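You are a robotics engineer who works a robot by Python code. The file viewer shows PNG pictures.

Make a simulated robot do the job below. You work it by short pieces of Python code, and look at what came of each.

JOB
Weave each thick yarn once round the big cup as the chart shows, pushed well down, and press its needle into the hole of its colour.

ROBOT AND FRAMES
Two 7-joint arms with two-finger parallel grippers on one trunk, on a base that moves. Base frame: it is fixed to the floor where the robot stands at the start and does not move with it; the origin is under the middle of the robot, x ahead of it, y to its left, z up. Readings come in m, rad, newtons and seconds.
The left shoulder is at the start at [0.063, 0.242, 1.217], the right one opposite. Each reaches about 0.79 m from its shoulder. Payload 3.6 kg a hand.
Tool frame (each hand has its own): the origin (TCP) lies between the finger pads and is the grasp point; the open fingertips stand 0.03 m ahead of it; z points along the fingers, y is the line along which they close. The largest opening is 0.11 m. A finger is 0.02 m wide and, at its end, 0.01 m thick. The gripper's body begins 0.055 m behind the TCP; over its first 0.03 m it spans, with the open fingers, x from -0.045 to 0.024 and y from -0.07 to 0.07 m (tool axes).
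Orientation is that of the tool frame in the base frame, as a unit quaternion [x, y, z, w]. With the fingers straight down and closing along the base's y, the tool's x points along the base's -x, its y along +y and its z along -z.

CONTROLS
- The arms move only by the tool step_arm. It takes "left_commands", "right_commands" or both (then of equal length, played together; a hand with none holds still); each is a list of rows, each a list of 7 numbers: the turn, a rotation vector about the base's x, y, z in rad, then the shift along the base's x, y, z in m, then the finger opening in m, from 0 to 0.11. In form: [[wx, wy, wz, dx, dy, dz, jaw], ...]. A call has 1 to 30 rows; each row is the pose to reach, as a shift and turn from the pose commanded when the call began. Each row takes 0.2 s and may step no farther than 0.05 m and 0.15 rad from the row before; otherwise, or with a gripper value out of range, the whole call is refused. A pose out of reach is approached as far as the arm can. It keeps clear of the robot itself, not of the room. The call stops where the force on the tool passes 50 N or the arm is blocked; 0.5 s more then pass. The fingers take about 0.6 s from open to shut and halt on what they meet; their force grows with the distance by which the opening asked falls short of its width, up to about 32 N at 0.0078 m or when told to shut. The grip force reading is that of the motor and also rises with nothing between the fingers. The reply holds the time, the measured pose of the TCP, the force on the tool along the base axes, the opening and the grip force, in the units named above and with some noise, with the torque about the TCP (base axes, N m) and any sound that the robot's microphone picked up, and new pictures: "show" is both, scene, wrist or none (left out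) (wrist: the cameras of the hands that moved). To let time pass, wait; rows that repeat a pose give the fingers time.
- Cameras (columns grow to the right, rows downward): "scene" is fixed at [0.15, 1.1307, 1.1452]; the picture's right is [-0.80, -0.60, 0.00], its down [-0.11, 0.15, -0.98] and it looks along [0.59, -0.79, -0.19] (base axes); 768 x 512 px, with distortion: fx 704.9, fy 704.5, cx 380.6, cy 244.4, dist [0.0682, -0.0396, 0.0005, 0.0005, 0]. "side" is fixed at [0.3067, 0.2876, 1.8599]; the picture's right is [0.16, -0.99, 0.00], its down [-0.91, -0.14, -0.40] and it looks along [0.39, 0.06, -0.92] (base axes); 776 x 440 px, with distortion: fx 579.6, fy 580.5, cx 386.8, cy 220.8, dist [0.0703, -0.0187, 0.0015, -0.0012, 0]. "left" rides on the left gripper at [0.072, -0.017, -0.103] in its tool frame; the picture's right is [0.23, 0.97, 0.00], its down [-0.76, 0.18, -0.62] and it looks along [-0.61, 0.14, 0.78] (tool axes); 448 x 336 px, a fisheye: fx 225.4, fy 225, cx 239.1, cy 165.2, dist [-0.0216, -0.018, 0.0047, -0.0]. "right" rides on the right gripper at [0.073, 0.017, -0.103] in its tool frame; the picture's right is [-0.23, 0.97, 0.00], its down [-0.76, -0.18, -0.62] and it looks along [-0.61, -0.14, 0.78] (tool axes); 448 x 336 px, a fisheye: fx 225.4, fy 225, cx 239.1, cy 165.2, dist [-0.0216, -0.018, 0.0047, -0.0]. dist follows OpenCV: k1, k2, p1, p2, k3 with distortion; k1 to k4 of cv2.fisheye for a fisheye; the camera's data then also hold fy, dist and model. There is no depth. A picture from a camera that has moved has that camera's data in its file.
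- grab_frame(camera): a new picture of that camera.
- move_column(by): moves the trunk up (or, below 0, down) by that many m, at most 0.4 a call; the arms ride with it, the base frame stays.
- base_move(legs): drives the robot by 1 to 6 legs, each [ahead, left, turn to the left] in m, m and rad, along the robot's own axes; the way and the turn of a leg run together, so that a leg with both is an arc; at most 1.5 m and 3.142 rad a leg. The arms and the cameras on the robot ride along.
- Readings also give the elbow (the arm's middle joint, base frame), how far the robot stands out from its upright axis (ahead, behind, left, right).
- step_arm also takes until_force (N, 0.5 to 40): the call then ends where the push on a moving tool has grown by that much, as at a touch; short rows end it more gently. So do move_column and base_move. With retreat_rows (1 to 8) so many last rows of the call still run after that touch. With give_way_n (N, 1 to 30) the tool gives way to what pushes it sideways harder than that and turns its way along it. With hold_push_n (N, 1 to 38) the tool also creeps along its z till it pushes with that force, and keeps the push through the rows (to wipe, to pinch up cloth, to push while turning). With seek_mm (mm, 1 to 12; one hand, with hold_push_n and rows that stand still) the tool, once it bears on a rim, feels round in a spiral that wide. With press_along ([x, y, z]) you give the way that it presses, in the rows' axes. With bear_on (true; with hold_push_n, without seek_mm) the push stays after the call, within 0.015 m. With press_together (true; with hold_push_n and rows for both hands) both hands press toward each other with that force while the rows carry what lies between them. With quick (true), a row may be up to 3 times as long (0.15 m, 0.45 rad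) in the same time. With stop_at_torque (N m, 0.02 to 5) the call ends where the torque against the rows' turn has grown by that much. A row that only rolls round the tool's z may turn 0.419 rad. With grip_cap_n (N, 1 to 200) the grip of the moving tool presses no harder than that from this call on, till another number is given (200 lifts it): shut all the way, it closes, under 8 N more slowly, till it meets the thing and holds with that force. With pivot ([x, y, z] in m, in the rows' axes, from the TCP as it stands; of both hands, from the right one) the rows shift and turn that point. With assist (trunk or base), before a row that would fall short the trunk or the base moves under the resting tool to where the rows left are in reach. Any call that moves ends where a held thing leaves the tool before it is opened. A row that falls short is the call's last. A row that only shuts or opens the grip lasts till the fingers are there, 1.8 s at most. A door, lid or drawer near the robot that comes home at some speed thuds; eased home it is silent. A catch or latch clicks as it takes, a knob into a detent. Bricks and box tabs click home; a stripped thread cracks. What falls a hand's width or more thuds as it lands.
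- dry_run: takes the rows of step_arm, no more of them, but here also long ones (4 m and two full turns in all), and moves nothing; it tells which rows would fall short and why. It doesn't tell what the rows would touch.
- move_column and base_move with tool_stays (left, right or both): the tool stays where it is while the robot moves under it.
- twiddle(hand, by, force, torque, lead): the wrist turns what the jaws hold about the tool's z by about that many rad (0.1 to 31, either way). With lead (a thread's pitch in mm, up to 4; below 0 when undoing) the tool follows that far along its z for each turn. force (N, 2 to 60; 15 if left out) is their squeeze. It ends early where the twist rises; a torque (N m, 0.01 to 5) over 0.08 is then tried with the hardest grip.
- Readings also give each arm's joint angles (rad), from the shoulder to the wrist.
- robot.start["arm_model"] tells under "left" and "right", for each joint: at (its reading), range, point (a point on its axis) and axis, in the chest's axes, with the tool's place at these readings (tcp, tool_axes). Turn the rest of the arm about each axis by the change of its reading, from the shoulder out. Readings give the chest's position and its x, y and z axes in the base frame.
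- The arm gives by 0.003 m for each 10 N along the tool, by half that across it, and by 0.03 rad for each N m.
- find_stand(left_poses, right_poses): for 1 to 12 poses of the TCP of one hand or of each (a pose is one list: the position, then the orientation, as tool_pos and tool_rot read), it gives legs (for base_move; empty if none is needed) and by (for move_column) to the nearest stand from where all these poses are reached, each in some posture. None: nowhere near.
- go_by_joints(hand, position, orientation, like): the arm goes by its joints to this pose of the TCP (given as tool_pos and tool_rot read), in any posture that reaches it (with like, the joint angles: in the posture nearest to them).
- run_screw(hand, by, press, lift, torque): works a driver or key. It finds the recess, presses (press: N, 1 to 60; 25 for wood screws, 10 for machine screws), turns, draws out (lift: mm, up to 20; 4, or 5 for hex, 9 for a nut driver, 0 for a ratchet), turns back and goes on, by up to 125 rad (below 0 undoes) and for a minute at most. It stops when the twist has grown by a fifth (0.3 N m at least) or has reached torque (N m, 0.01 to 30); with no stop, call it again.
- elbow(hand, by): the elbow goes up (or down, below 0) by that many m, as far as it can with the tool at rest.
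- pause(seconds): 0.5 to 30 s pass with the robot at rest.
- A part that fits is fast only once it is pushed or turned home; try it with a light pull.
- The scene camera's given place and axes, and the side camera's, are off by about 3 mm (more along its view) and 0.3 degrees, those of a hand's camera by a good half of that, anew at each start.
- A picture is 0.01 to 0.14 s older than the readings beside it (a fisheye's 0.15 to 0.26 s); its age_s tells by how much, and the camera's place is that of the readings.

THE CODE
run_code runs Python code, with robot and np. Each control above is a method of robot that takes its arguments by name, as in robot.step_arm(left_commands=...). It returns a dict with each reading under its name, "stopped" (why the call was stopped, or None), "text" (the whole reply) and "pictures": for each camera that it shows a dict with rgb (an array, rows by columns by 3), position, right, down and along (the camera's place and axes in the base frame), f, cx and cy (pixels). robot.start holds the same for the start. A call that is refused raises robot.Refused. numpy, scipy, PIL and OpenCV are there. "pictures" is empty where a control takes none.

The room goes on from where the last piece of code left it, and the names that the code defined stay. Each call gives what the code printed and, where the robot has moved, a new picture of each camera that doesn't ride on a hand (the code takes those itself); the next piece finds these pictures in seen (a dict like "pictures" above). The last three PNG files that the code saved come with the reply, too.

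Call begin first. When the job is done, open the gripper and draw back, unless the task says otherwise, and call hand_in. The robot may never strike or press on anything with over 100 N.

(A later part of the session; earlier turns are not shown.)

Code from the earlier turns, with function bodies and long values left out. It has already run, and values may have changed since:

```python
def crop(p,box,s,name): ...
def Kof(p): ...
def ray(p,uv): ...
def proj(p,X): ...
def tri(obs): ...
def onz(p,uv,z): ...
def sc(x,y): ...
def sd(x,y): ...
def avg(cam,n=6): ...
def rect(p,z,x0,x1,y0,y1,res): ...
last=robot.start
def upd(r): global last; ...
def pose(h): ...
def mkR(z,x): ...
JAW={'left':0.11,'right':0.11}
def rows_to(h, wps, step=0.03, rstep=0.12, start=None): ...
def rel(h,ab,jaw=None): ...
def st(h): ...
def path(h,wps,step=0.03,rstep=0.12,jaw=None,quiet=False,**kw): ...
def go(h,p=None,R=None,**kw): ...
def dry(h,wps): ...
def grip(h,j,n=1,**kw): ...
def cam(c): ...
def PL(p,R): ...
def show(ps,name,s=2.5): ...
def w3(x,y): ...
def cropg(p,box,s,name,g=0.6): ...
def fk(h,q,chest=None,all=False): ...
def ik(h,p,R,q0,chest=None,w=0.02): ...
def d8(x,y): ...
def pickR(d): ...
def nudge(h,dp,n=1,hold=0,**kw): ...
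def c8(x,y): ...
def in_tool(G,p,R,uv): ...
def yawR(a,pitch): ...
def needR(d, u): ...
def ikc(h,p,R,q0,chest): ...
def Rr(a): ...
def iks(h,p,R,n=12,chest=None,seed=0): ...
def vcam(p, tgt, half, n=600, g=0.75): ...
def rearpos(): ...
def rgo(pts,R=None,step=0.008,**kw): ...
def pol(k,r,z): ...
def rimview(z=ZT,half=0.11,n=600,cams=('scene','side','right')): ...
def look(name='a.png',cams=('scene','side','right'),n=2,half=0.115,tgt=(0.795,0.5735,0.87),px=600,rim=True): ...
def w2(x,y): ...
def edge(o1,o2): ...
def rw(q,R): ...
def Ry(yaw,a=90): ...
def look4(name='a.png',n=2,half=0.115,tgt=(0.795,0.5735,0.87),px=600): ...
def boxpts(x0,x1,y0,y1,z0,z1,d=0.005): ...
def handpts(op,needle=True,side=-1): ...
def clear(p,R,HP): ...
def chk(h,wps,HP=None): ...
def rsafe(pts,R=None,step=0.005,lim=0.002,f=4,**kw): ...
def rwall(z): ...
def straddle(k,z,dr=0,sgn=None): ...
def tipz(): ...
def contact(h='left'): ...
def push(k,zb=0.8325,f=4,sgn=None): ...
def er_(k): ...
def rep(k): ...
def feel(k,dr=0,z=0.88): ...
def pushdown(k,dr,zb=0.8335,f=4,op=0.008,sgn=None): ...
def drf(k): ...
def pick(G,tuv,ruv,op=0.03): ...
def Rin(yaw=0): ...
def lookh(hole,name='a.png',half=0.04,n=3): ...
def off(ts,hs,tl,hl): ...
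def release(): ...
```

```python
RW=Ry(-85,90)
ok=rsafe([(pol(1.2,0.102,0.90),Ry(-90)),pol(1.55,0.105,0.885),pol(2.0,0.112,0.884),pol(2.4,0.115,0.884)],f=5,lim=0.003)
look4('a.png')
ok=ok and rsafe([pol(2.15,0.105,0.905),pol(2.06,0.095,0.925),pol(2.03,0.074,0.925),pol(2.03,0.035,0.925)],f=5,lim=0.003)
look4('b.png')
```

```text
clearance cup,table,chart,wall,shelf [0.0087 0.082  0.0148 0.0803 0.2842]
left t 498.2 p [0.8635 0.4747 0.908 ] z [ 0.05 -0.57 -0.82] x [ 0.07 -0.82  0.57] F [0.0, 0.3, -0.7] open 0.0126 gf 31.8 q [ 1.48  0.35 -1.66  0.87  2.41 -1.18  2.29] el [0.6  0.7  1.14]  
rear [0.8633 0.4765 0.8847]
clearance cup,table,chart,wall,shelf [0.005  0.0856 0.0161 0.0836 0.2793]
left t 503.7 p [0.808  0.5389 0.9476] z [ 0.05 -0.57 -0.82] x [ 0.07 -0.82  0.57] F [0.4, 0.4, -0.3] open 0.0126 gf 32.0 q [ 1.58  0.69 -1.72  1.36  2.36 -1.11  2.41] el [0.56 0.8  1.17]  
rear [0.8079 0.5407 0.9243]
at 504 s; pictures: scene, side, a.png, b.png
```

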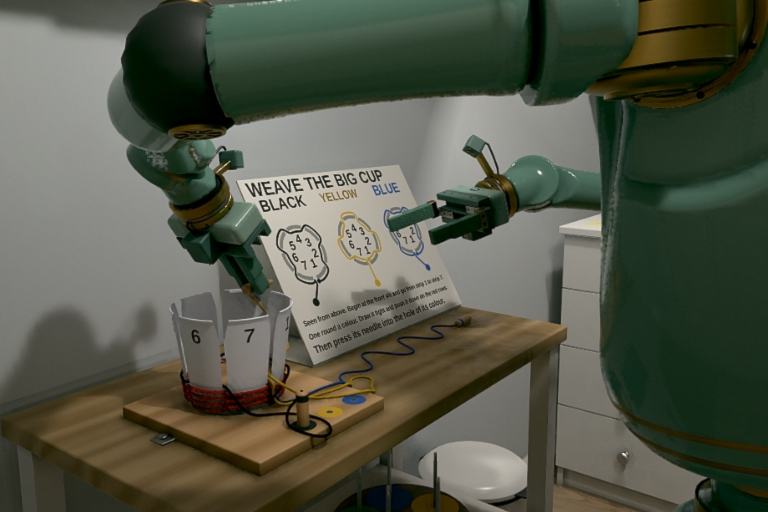

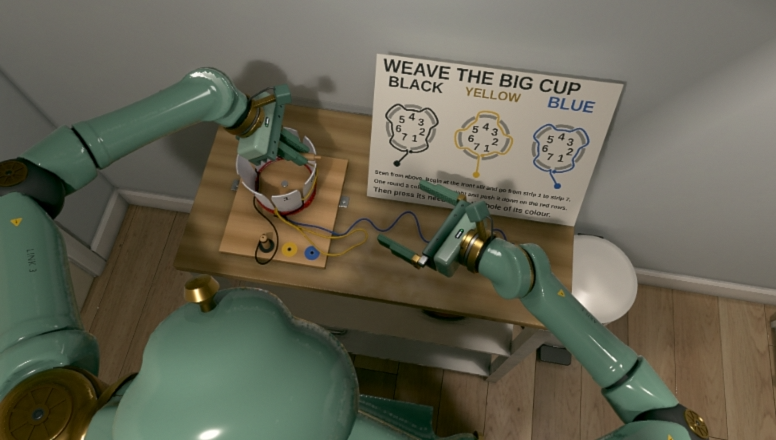

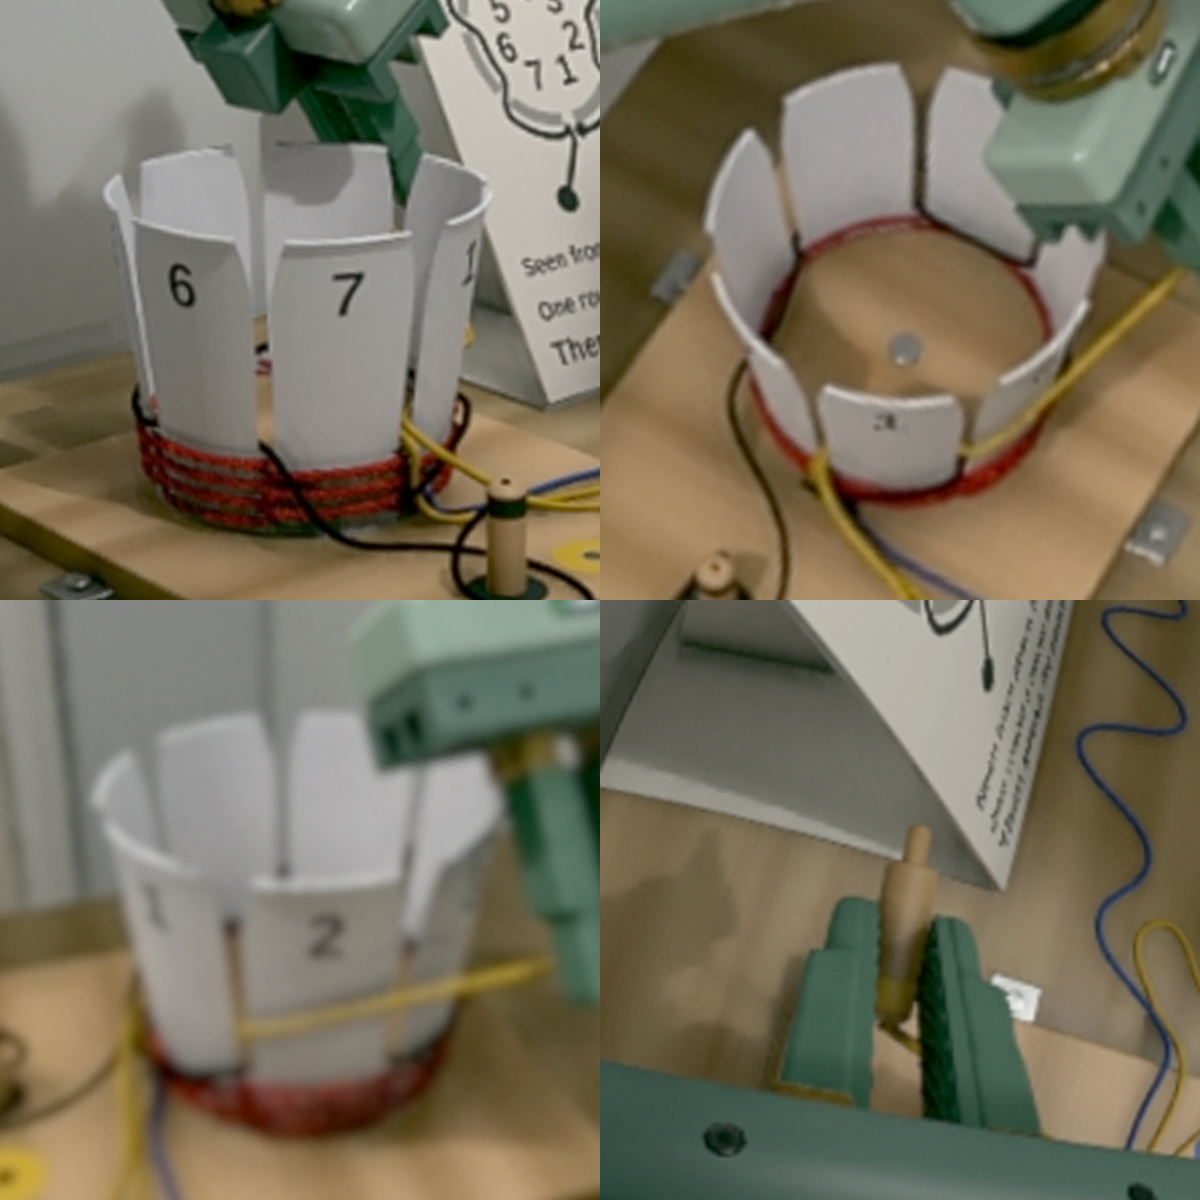

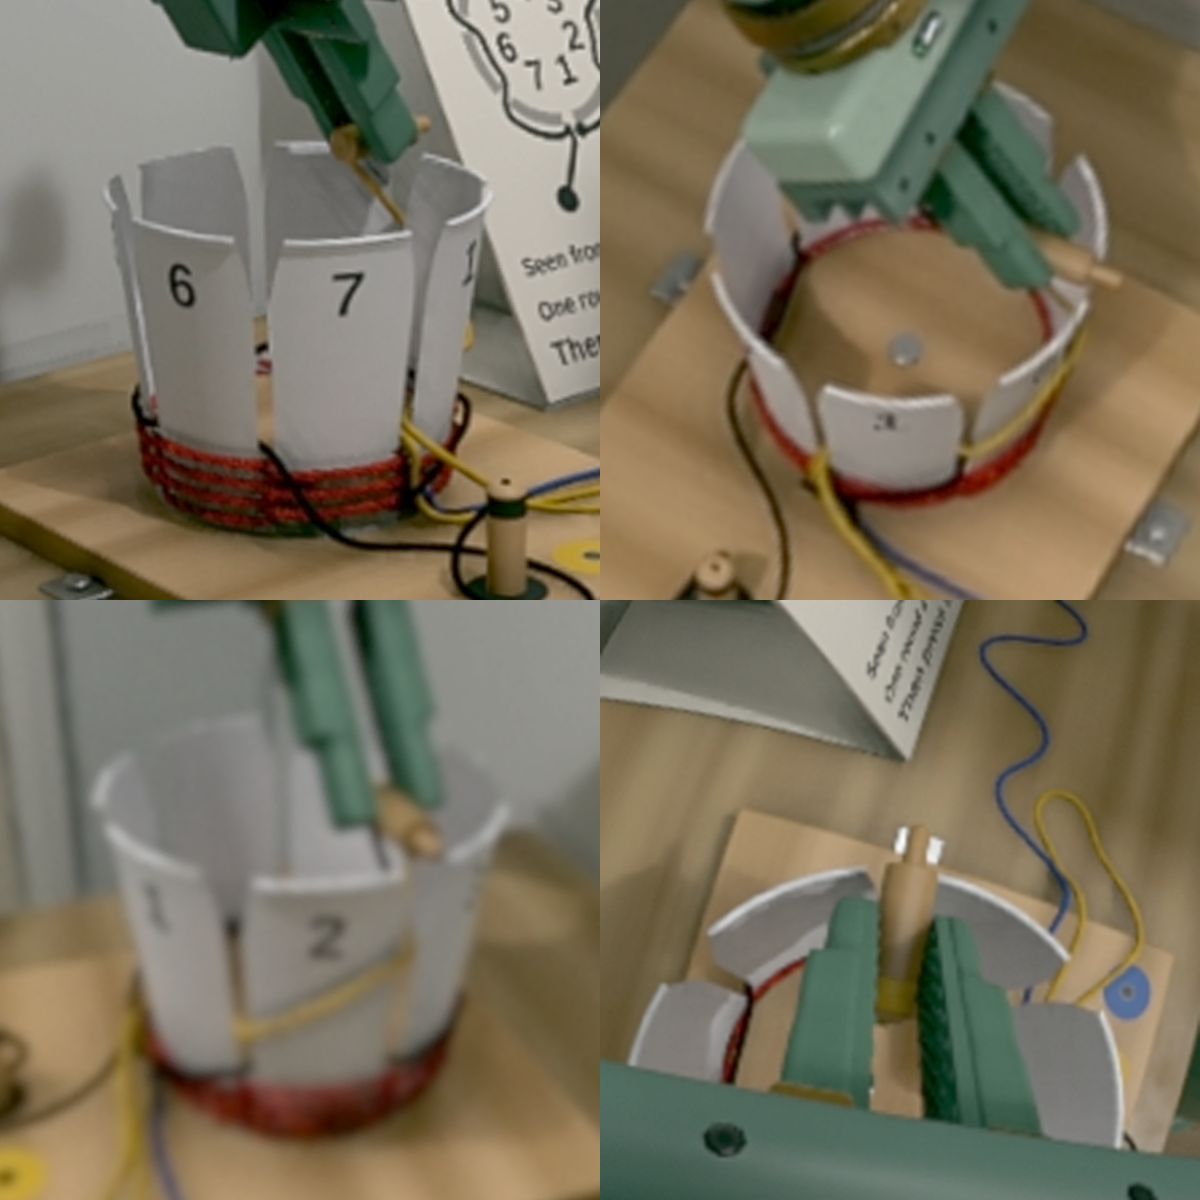

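```python
RW=Ry(-75,90)
ok=rsafe([(np.array([0.81,0.575,0.925]),Ry(-80)),[0.812,0.595,0.90],[0.818,0.615,0.888],[0.815,0.595,0.905],[0.82,0.58,0.925],pol(3.12,0.04,0.925),pol(3.05,0.074,0.925),pol(3.1,0.095,0.925)],f=5,lim=0.003)
look4('a.png')
ok=ok and rsafe([pol(3.2,0.105,0.90),pol(3.55,0.11,0.885),pol(4.0,0.112,0.885),pol(4.35,0.122,0.88)],f=5,lim=0.003)
look4('b.png')
```

```text
clearance cup,table,chart,wall,shelf [0.0011 0.086  0.0771 0.0585 0.2793]
NOT MOVED
at 504 s; pictures: a.png, b.png
```

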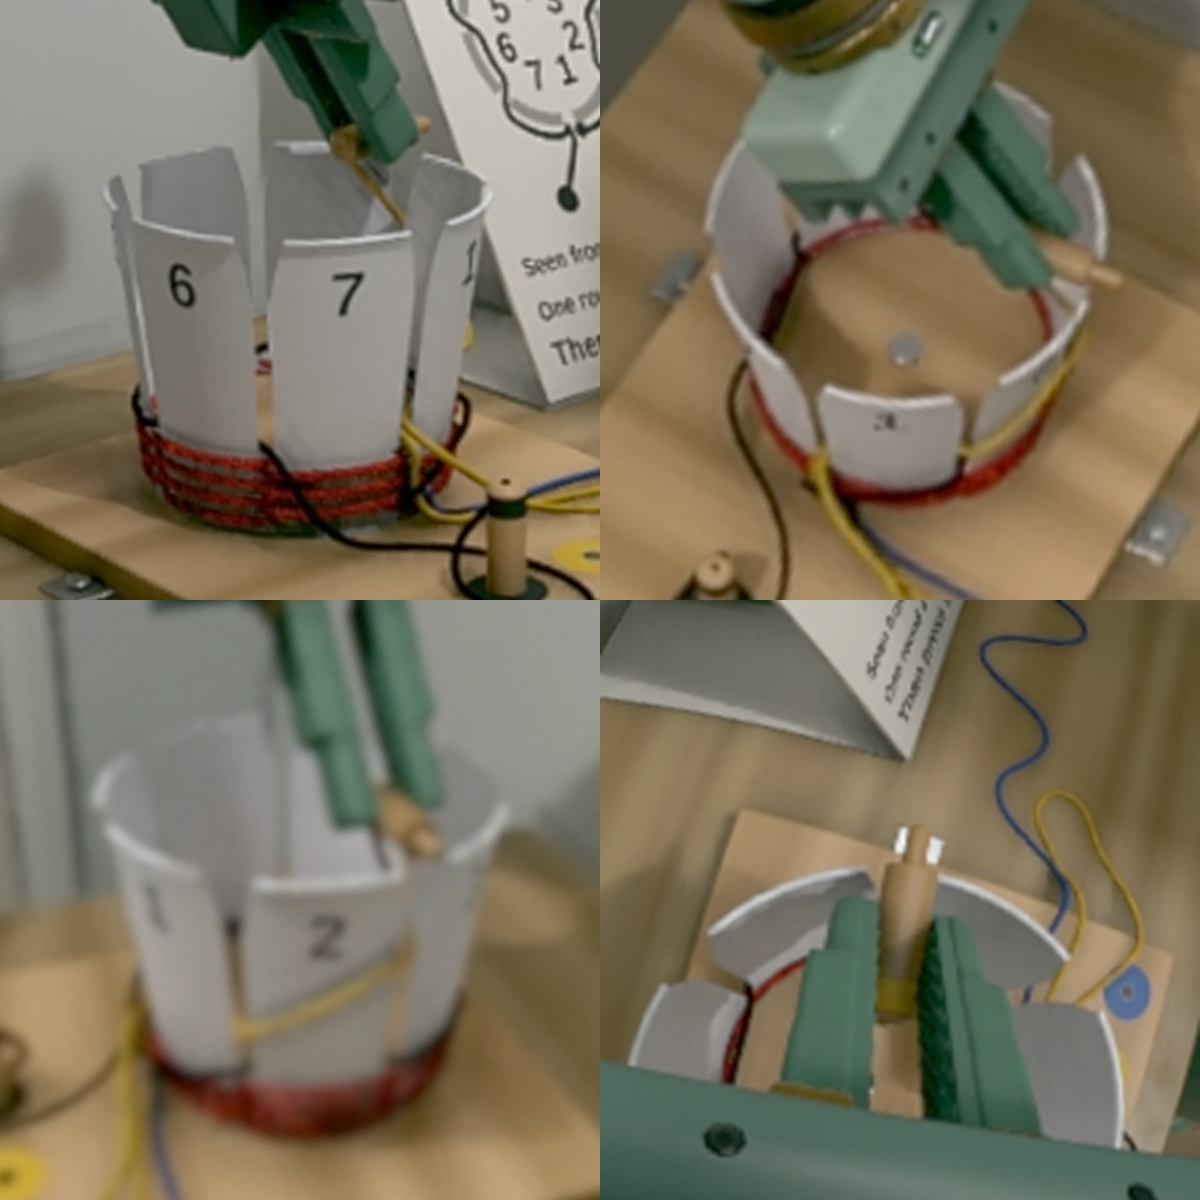

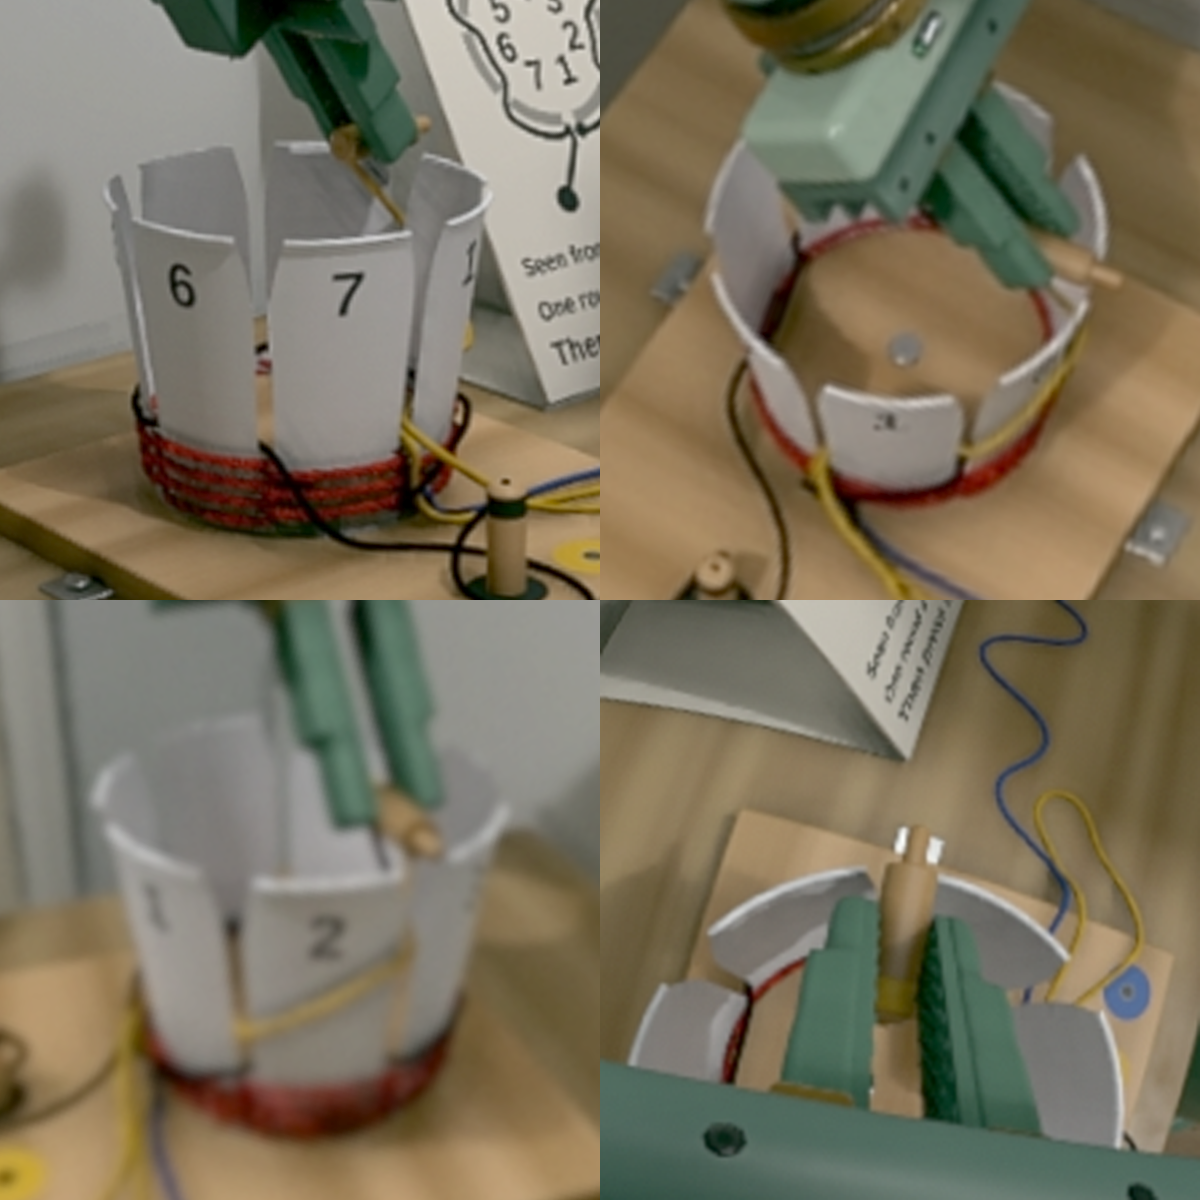

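```python
ok=rsafe([(np.array([0.808,0.575,0.925]),Ry(-80)),[0.806,0.595,0.90],[0.808,0.609,0.892],[0.81,0.595,0.905],[0.818,0.58,0.925],pol(3.12,0.04,0.925),pol(3.05,0.074,0.925),pol(3.1,0.095,0.925)],f=5,lim=0.003)
if ok:
    look4('a.png')
    ok=rsafe([pol(3.2,0.105,0.90),pol(3.55,0.11,0.885),pol(4.0,0.112,0.885),pol(4.35,0.124,0.88)],f=5,lim=0.003)
    look4('b.png')
```

```text
clearance cup,table,chart,wall,shelf [0.005  0.09   0.0771 0.0585 0.2793]
left t 514.0 p [0.8881 0.5373 0.9474] z [ 0.14 -0.56 -0.82] x [ 0.21 -0.79  0.57] F [0.1, -0.3, -1.1] open 0.0126 gf 32.0 q [ 1.55  0.47 -1.67  0.91  2.44 -1.18  2.4 ] el [0.59 0.74 1.16]  
rear [0.8875 0.539  0.9241]
clearance cup,table,chart,wall,shelf [0.0042 0.078  0.0771 0.0376 0.284 ]
left t 520.9 p [0.8902 0.6568 0.9031] z [ 0.15 -0.55 -0.82] x [ 0.21 -0.79  0.57] F [-0.4, 0.4, -0.2] open 0.0126 gf 32.1 q [ 1.39  0.5  -1.41  0.56  2.45 -1.43  2.11] el [0.58 0.75 1.13]  
rear [0.8897 0.6586 0.8798]
at 521 s; pictures: scene, side, a.png, b.png
```

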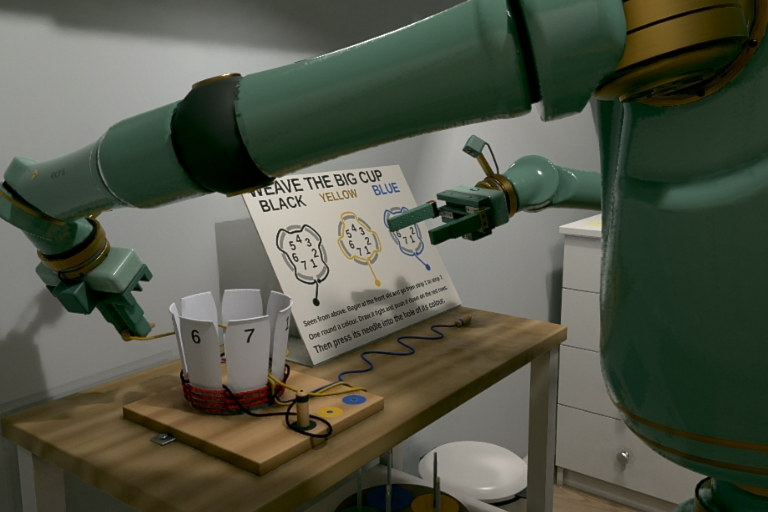

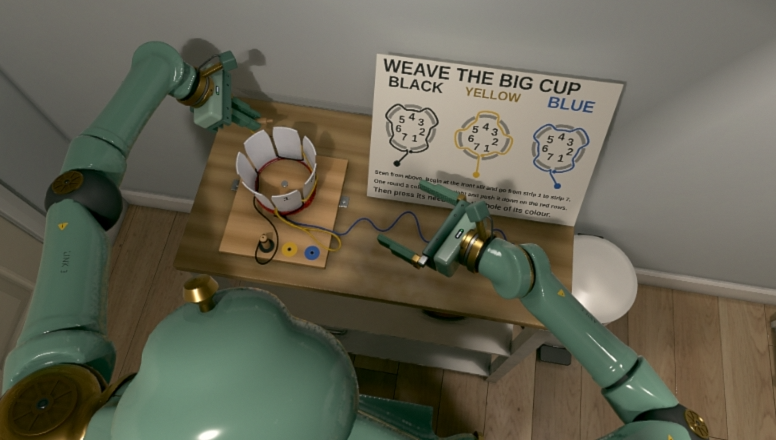

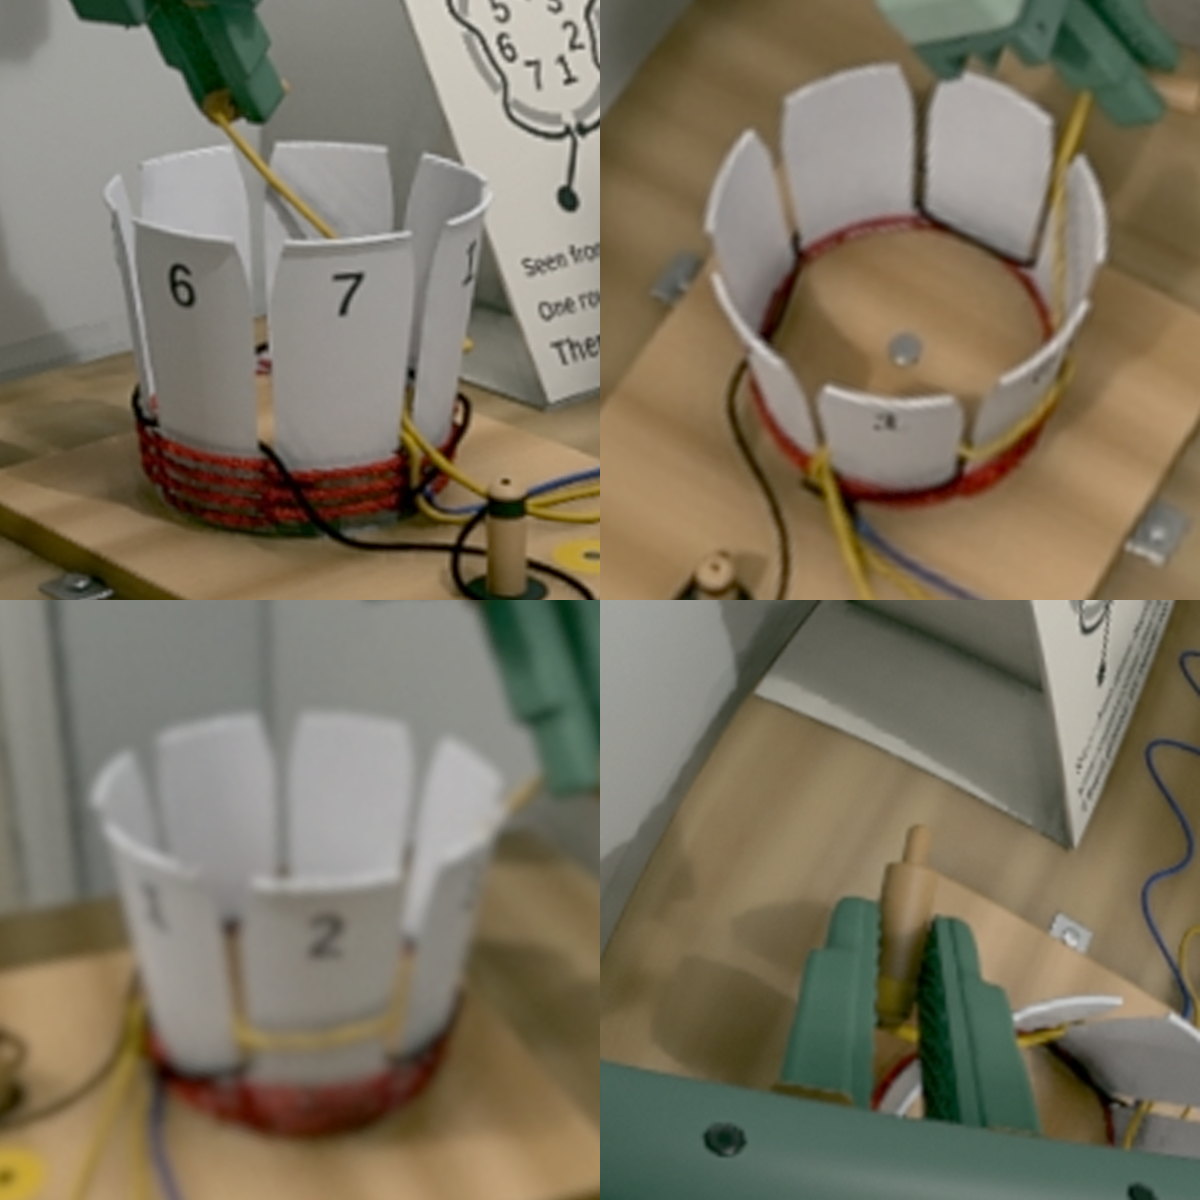

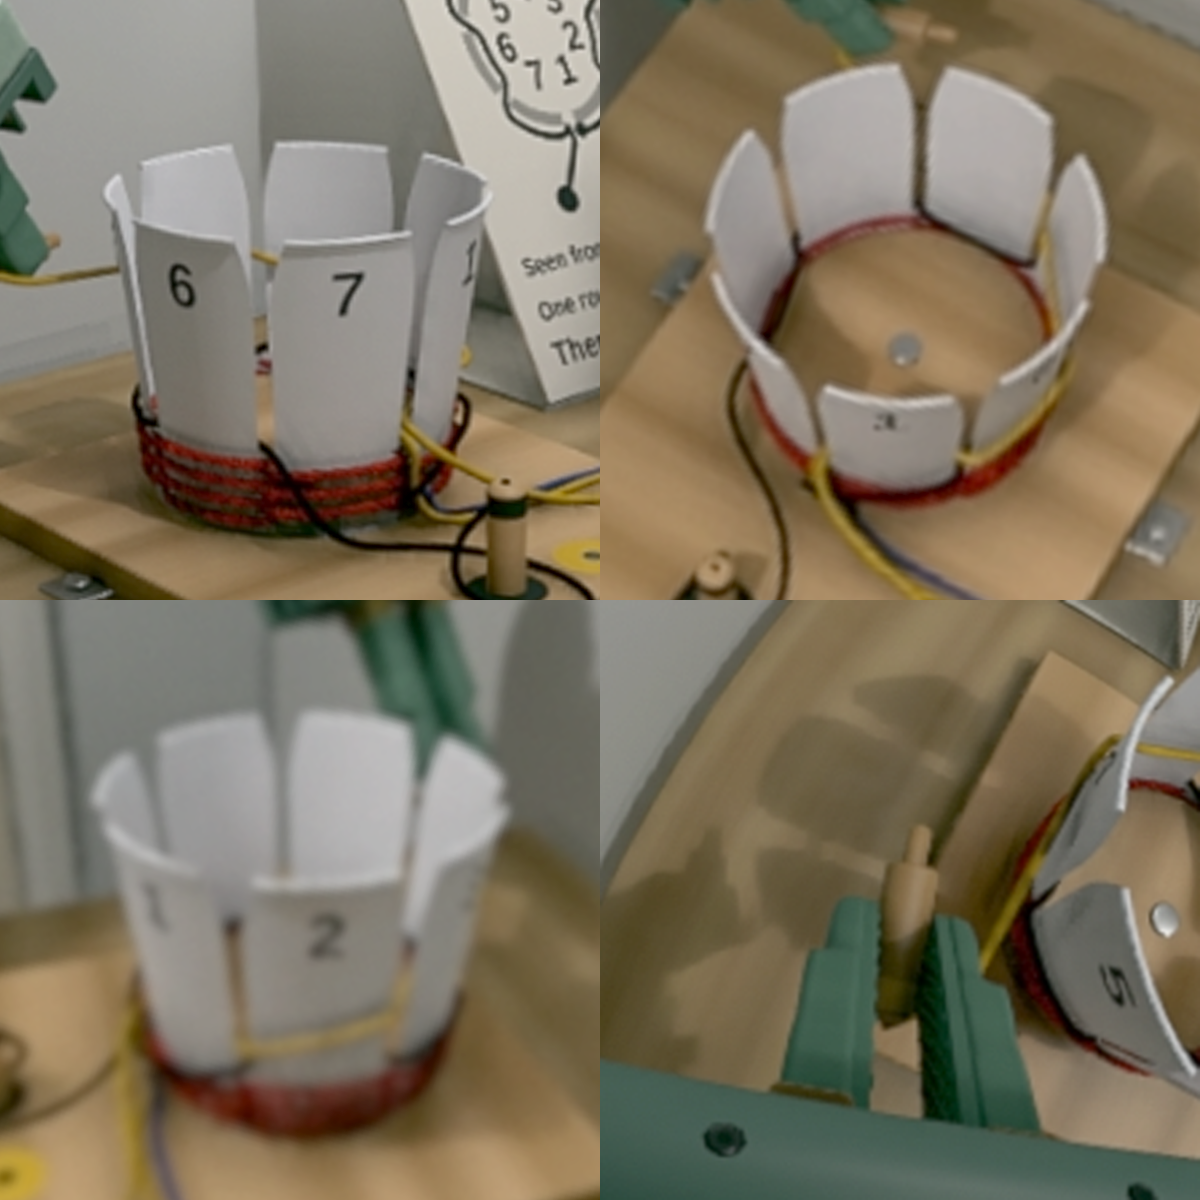

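```python
ok=rsafe([[0.893,0.668,0.84],[0.888,0.675,0.835],[0.89,0.66,0.885],pol(4.12,0.105,0.915),pol(4.06,0.095,0.925),pol(4.03,0.074,0.925),pol(4.03,0.035,0.925)],f=5,lim=0.003)
if ok: look4('a.png')
```

```text
clearance cup,table,chart,wall,shelf [0.0043 0.033  0.1357 0.054  0.2793]
Traceback (most recent call last):
  File "code82", line 2, in <module>
    ok=rsafe([[0.893,0.668,0.84],[0.888,0.675,0.835],[0.89,0.66,0.885],pol(4.12,0.105,0.915),pol(4.06,0.095,0.925),pol(4.03,0.074,0.925),pol(4.03,0.035,0.925)],f=5,lim=0.003)
  File "code40", line 34, in rsafe
    path('left',W,step=step,rstep=0.05,until_force=f,**kw);print('rear',rearpos());return not last['stopped']
    ~~~~^^^^^^^^^^^^^^^^^^^^^^^^^^^^^^^^^^^^^^^^^^^^^^^^^^
  File "code4", line 33, in path
    r=upd(robot.step_arm(**{h+'_commands':rel(h,ab[i:i+30])},**kw))
          ~~~~~~~~~~~~~~^^^^^^^^^^^^^^^^^^^^^^^^^^^^^^^^^^^^^^^^^^
Refused: row 1 steps farther than a row can; nothing moved
at 523 s; pictures: scene, side
```

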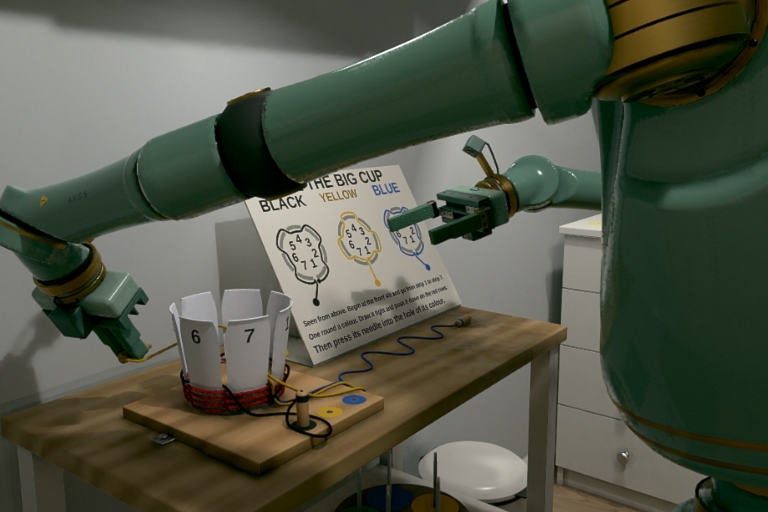

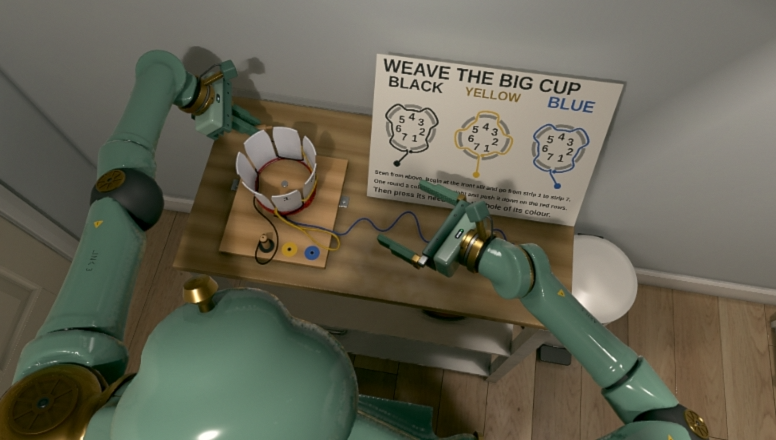

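```python
st('left');print(rearpos())
def path(h,wps,step=0.03,rstep=0.12,jaw=None,quiet=False,**kw):
    if jaw is not None: JAW[h]=jaw
    ab=rows_to(h,wps,step,rstep)
    for i in range(0,len(ab),30):
        r=upd(robot.step_arm(**{h+'_commands':rel(h,ab[i:i+30])},**kw))
        if r['stopped']: break
        q,Q=ab[i:i+30][-1];p,R=pose(h)
        if np.linalg.norm(p-q)>0.008 or (R*Q.inv()).magnitude()>0.06: r['stopped']='fell short';break
    if not quiet or last['stopped']: st(h)
    return last
ok=rsafe([[0.888,0.66,0.885],pol(4.12,0.105,0.915),pol(4.06,0.095,0.925),pol(4.03,0.074,0.925),pol(4.03,0.035,0.925)],f=5,lim=0.003)
if ok: look4('a.png')
```

```text
left t 522.8 p [0.8916 0.6624 0.8762] z [ 0.15 -0.55 -0.82] x [ 0.21 -0.79  0.57] F [-0.4, -0.1, 1.6] open 0.0126 gf 31.9 q [ 1.37  0.33 -1.32  0.18  2.46 -1.52  1.94] el [0.6  0.7  1.12]  
  >> left hand out of reach, approached as far as the arm can: row 7 (row 7: the arm is stretched; short by 0.006 m and 0.0 rad)
[0.8911 0.6641 0.8529]
clearance cup,table,chart,wall,shelf [0.0043 0.0555 0.1357 0.0562 0.2793]
left t 530.3 p [0.83   0.5868 0.9487] z [ 0.15 -0.55 -0.82] x [ 0.21 -0.79  0.57] F [0.3, -0.4, -0.5] open 0.0126 gf 31.7 q [ 1.4   0.76 -1.42  1.31  2.19 -1.23  2.57] el [0.54 0.82 1.14]  
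rear [0.8295 0.5885 0.9254]
at 530 s; pictures: scene, side, a.png
```

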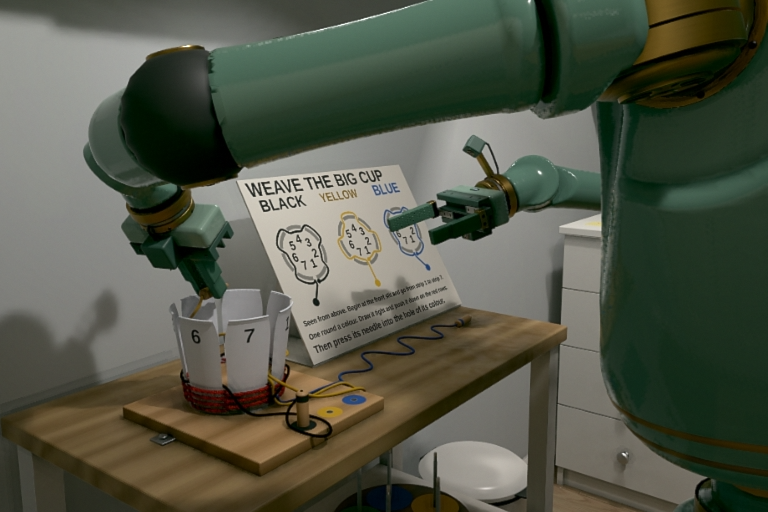

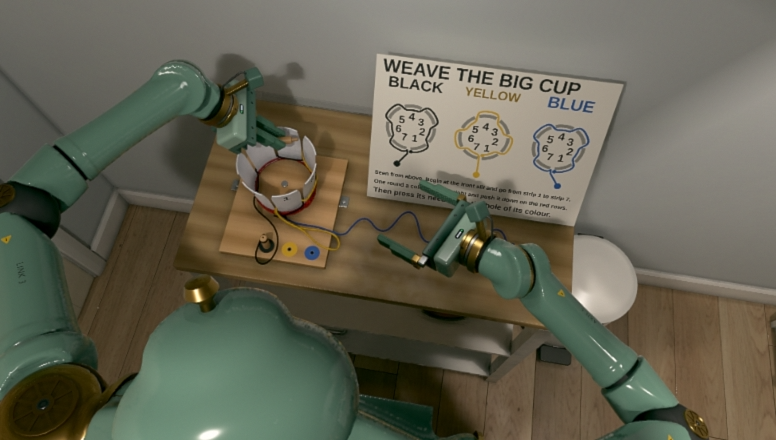

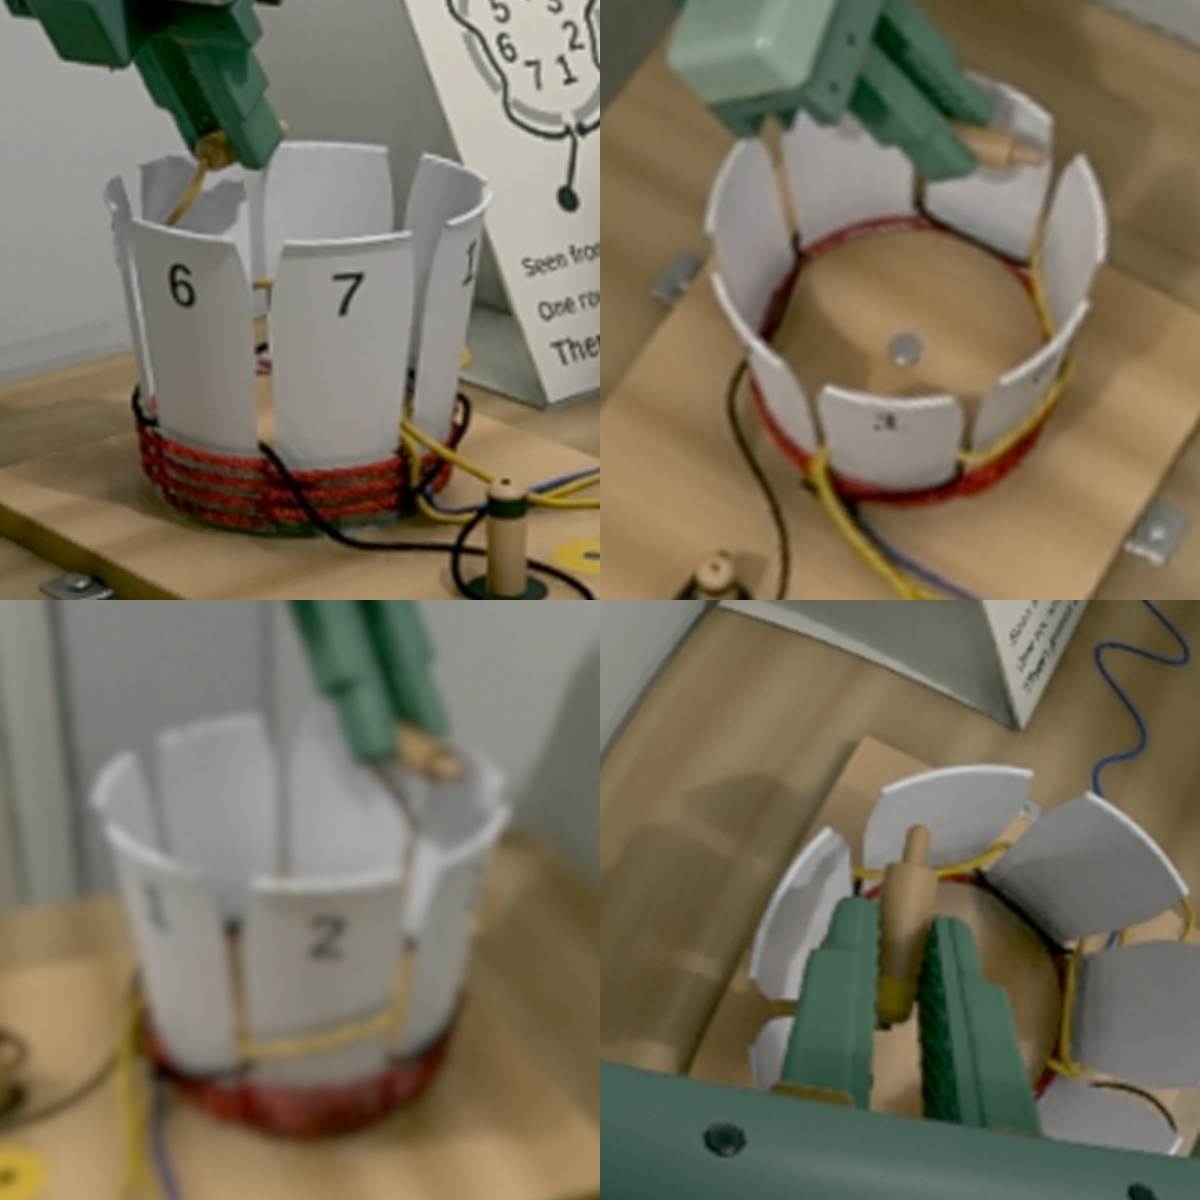

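```python
RW=Ry(-78,90)
ok=rsafe([[0.815,0.59,0.925],[0.795,0.59,0.90],[0.77,0.59,0.89],[0.785,0.595,0.905],pol(5.15,0.035,0.925),pol(5.05,0.074,0.925),pol(5.12,0.095,0.925)],f=5,lim=0.003)
if ok: look4('a.png')
```

```text
clearance cup,table,chart,wall,shelf [0.005  0.088  0.1372 0.1217 0.279 ]
left t 539.2 p [0.8096 0.6651 0.9474] z [ 0.12 -0.56 -0.82] x [ 0.17 -0.8   0.57] F [0.8, -1.4, -0.7] open 0.0126 gf 32.0 q [ 1.35  0.9  -1.36  1.29  2.31 -1.35  2.4 ] el [0.51 0.85 1.14]  
rear [0.8093 0.6669 0.9241]
at 539 s; pictures: scene, side, a.png
```

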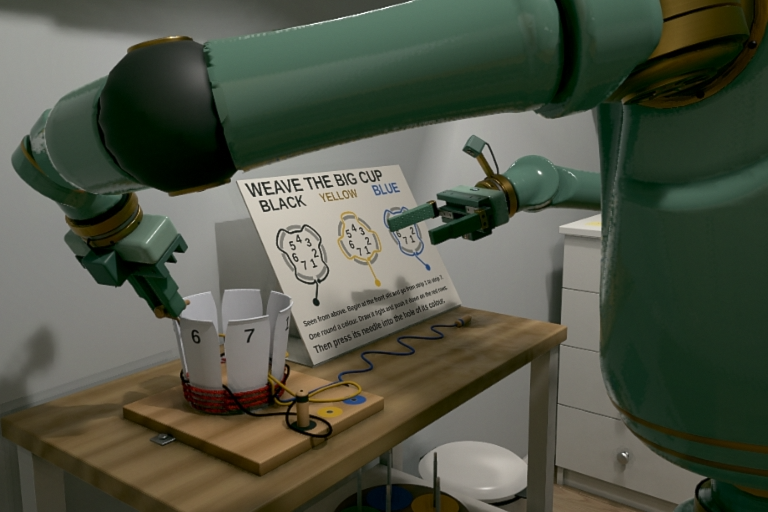

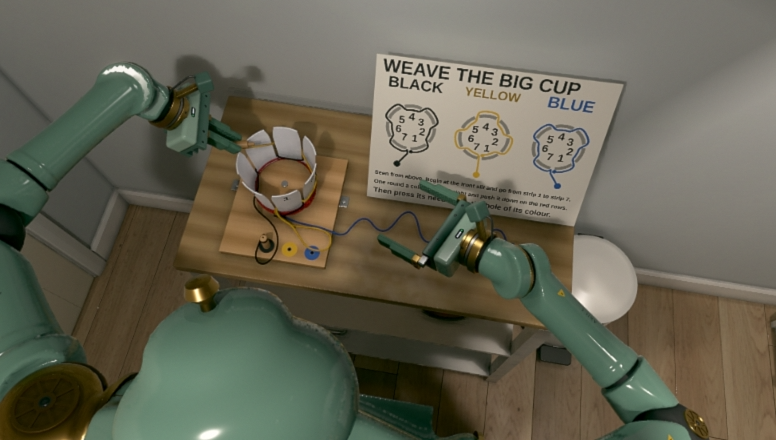

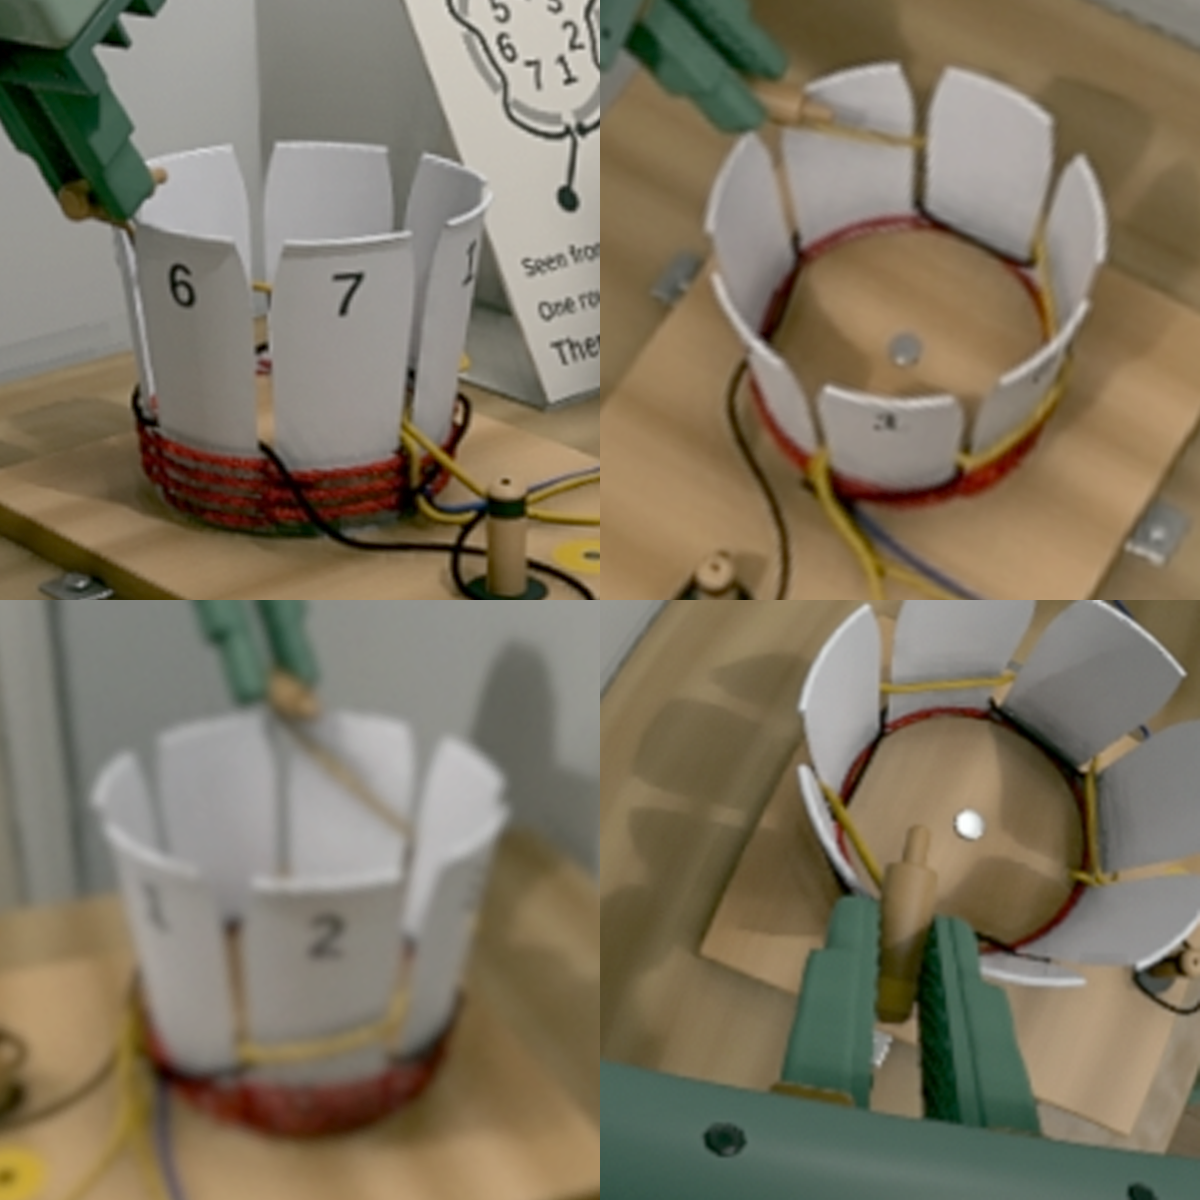

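```python
RW=Ry(-82,90)
ok=rsafe([[0.785,0.69,0.924],[0.768,0.708,0.915],[0.75,0.71,0.86],[0.715,0.70,0.835]],f=5,lim=0.003)
if ok:
    look4('a.png')
    ok=rsafe([[0.722,0.69,0.89],[0.726,0.68,0.925],pol(6.06,0.095,0.925),pol(6.03,0.074,0.925),pol(6.03,0.035,0.925)],f=5,lim=0.003)
    look4('b.png')
```

```text
clearance cup,table,chart,wall,shelf [0.0036 0.0332 0.219  0.1399 0.2799]
left t 547.5 p [0.7134 0.6976 0.8578] z [ 0.08 -0.57 -0.82] x [ 0.11 -0.81  0.57] F [0.1, -1.2, 0.6] open 0.0126 gf 31.9 q [ 1.1   1.12 -1.38  1.53  2.26 -1.12  2.14] el [0.44 0.89 1.12]  
rear [0.7132 0.6994 0.8345]
clearance cup,table,chart,wall,shelf [0.005  0.0373 0.1683 0.1671 0.2793]
left t 557.9 p [0.7786 0.5986 0.9496] z [ 0.08 -0.57 -0.82] x [ 0.11 -0.81  0.58] F [0.2, 1.1, 0.3] open 0.0126 gf 31.9 q [ 1.37  0.9  -1.41  1.52  2.22 -1.26  2.52] el [0.51 0.85 1.14]  
rear [0.7783 0.6004 0.9263]
at 558 s; pictures: scene, side, a.png, b.png
```

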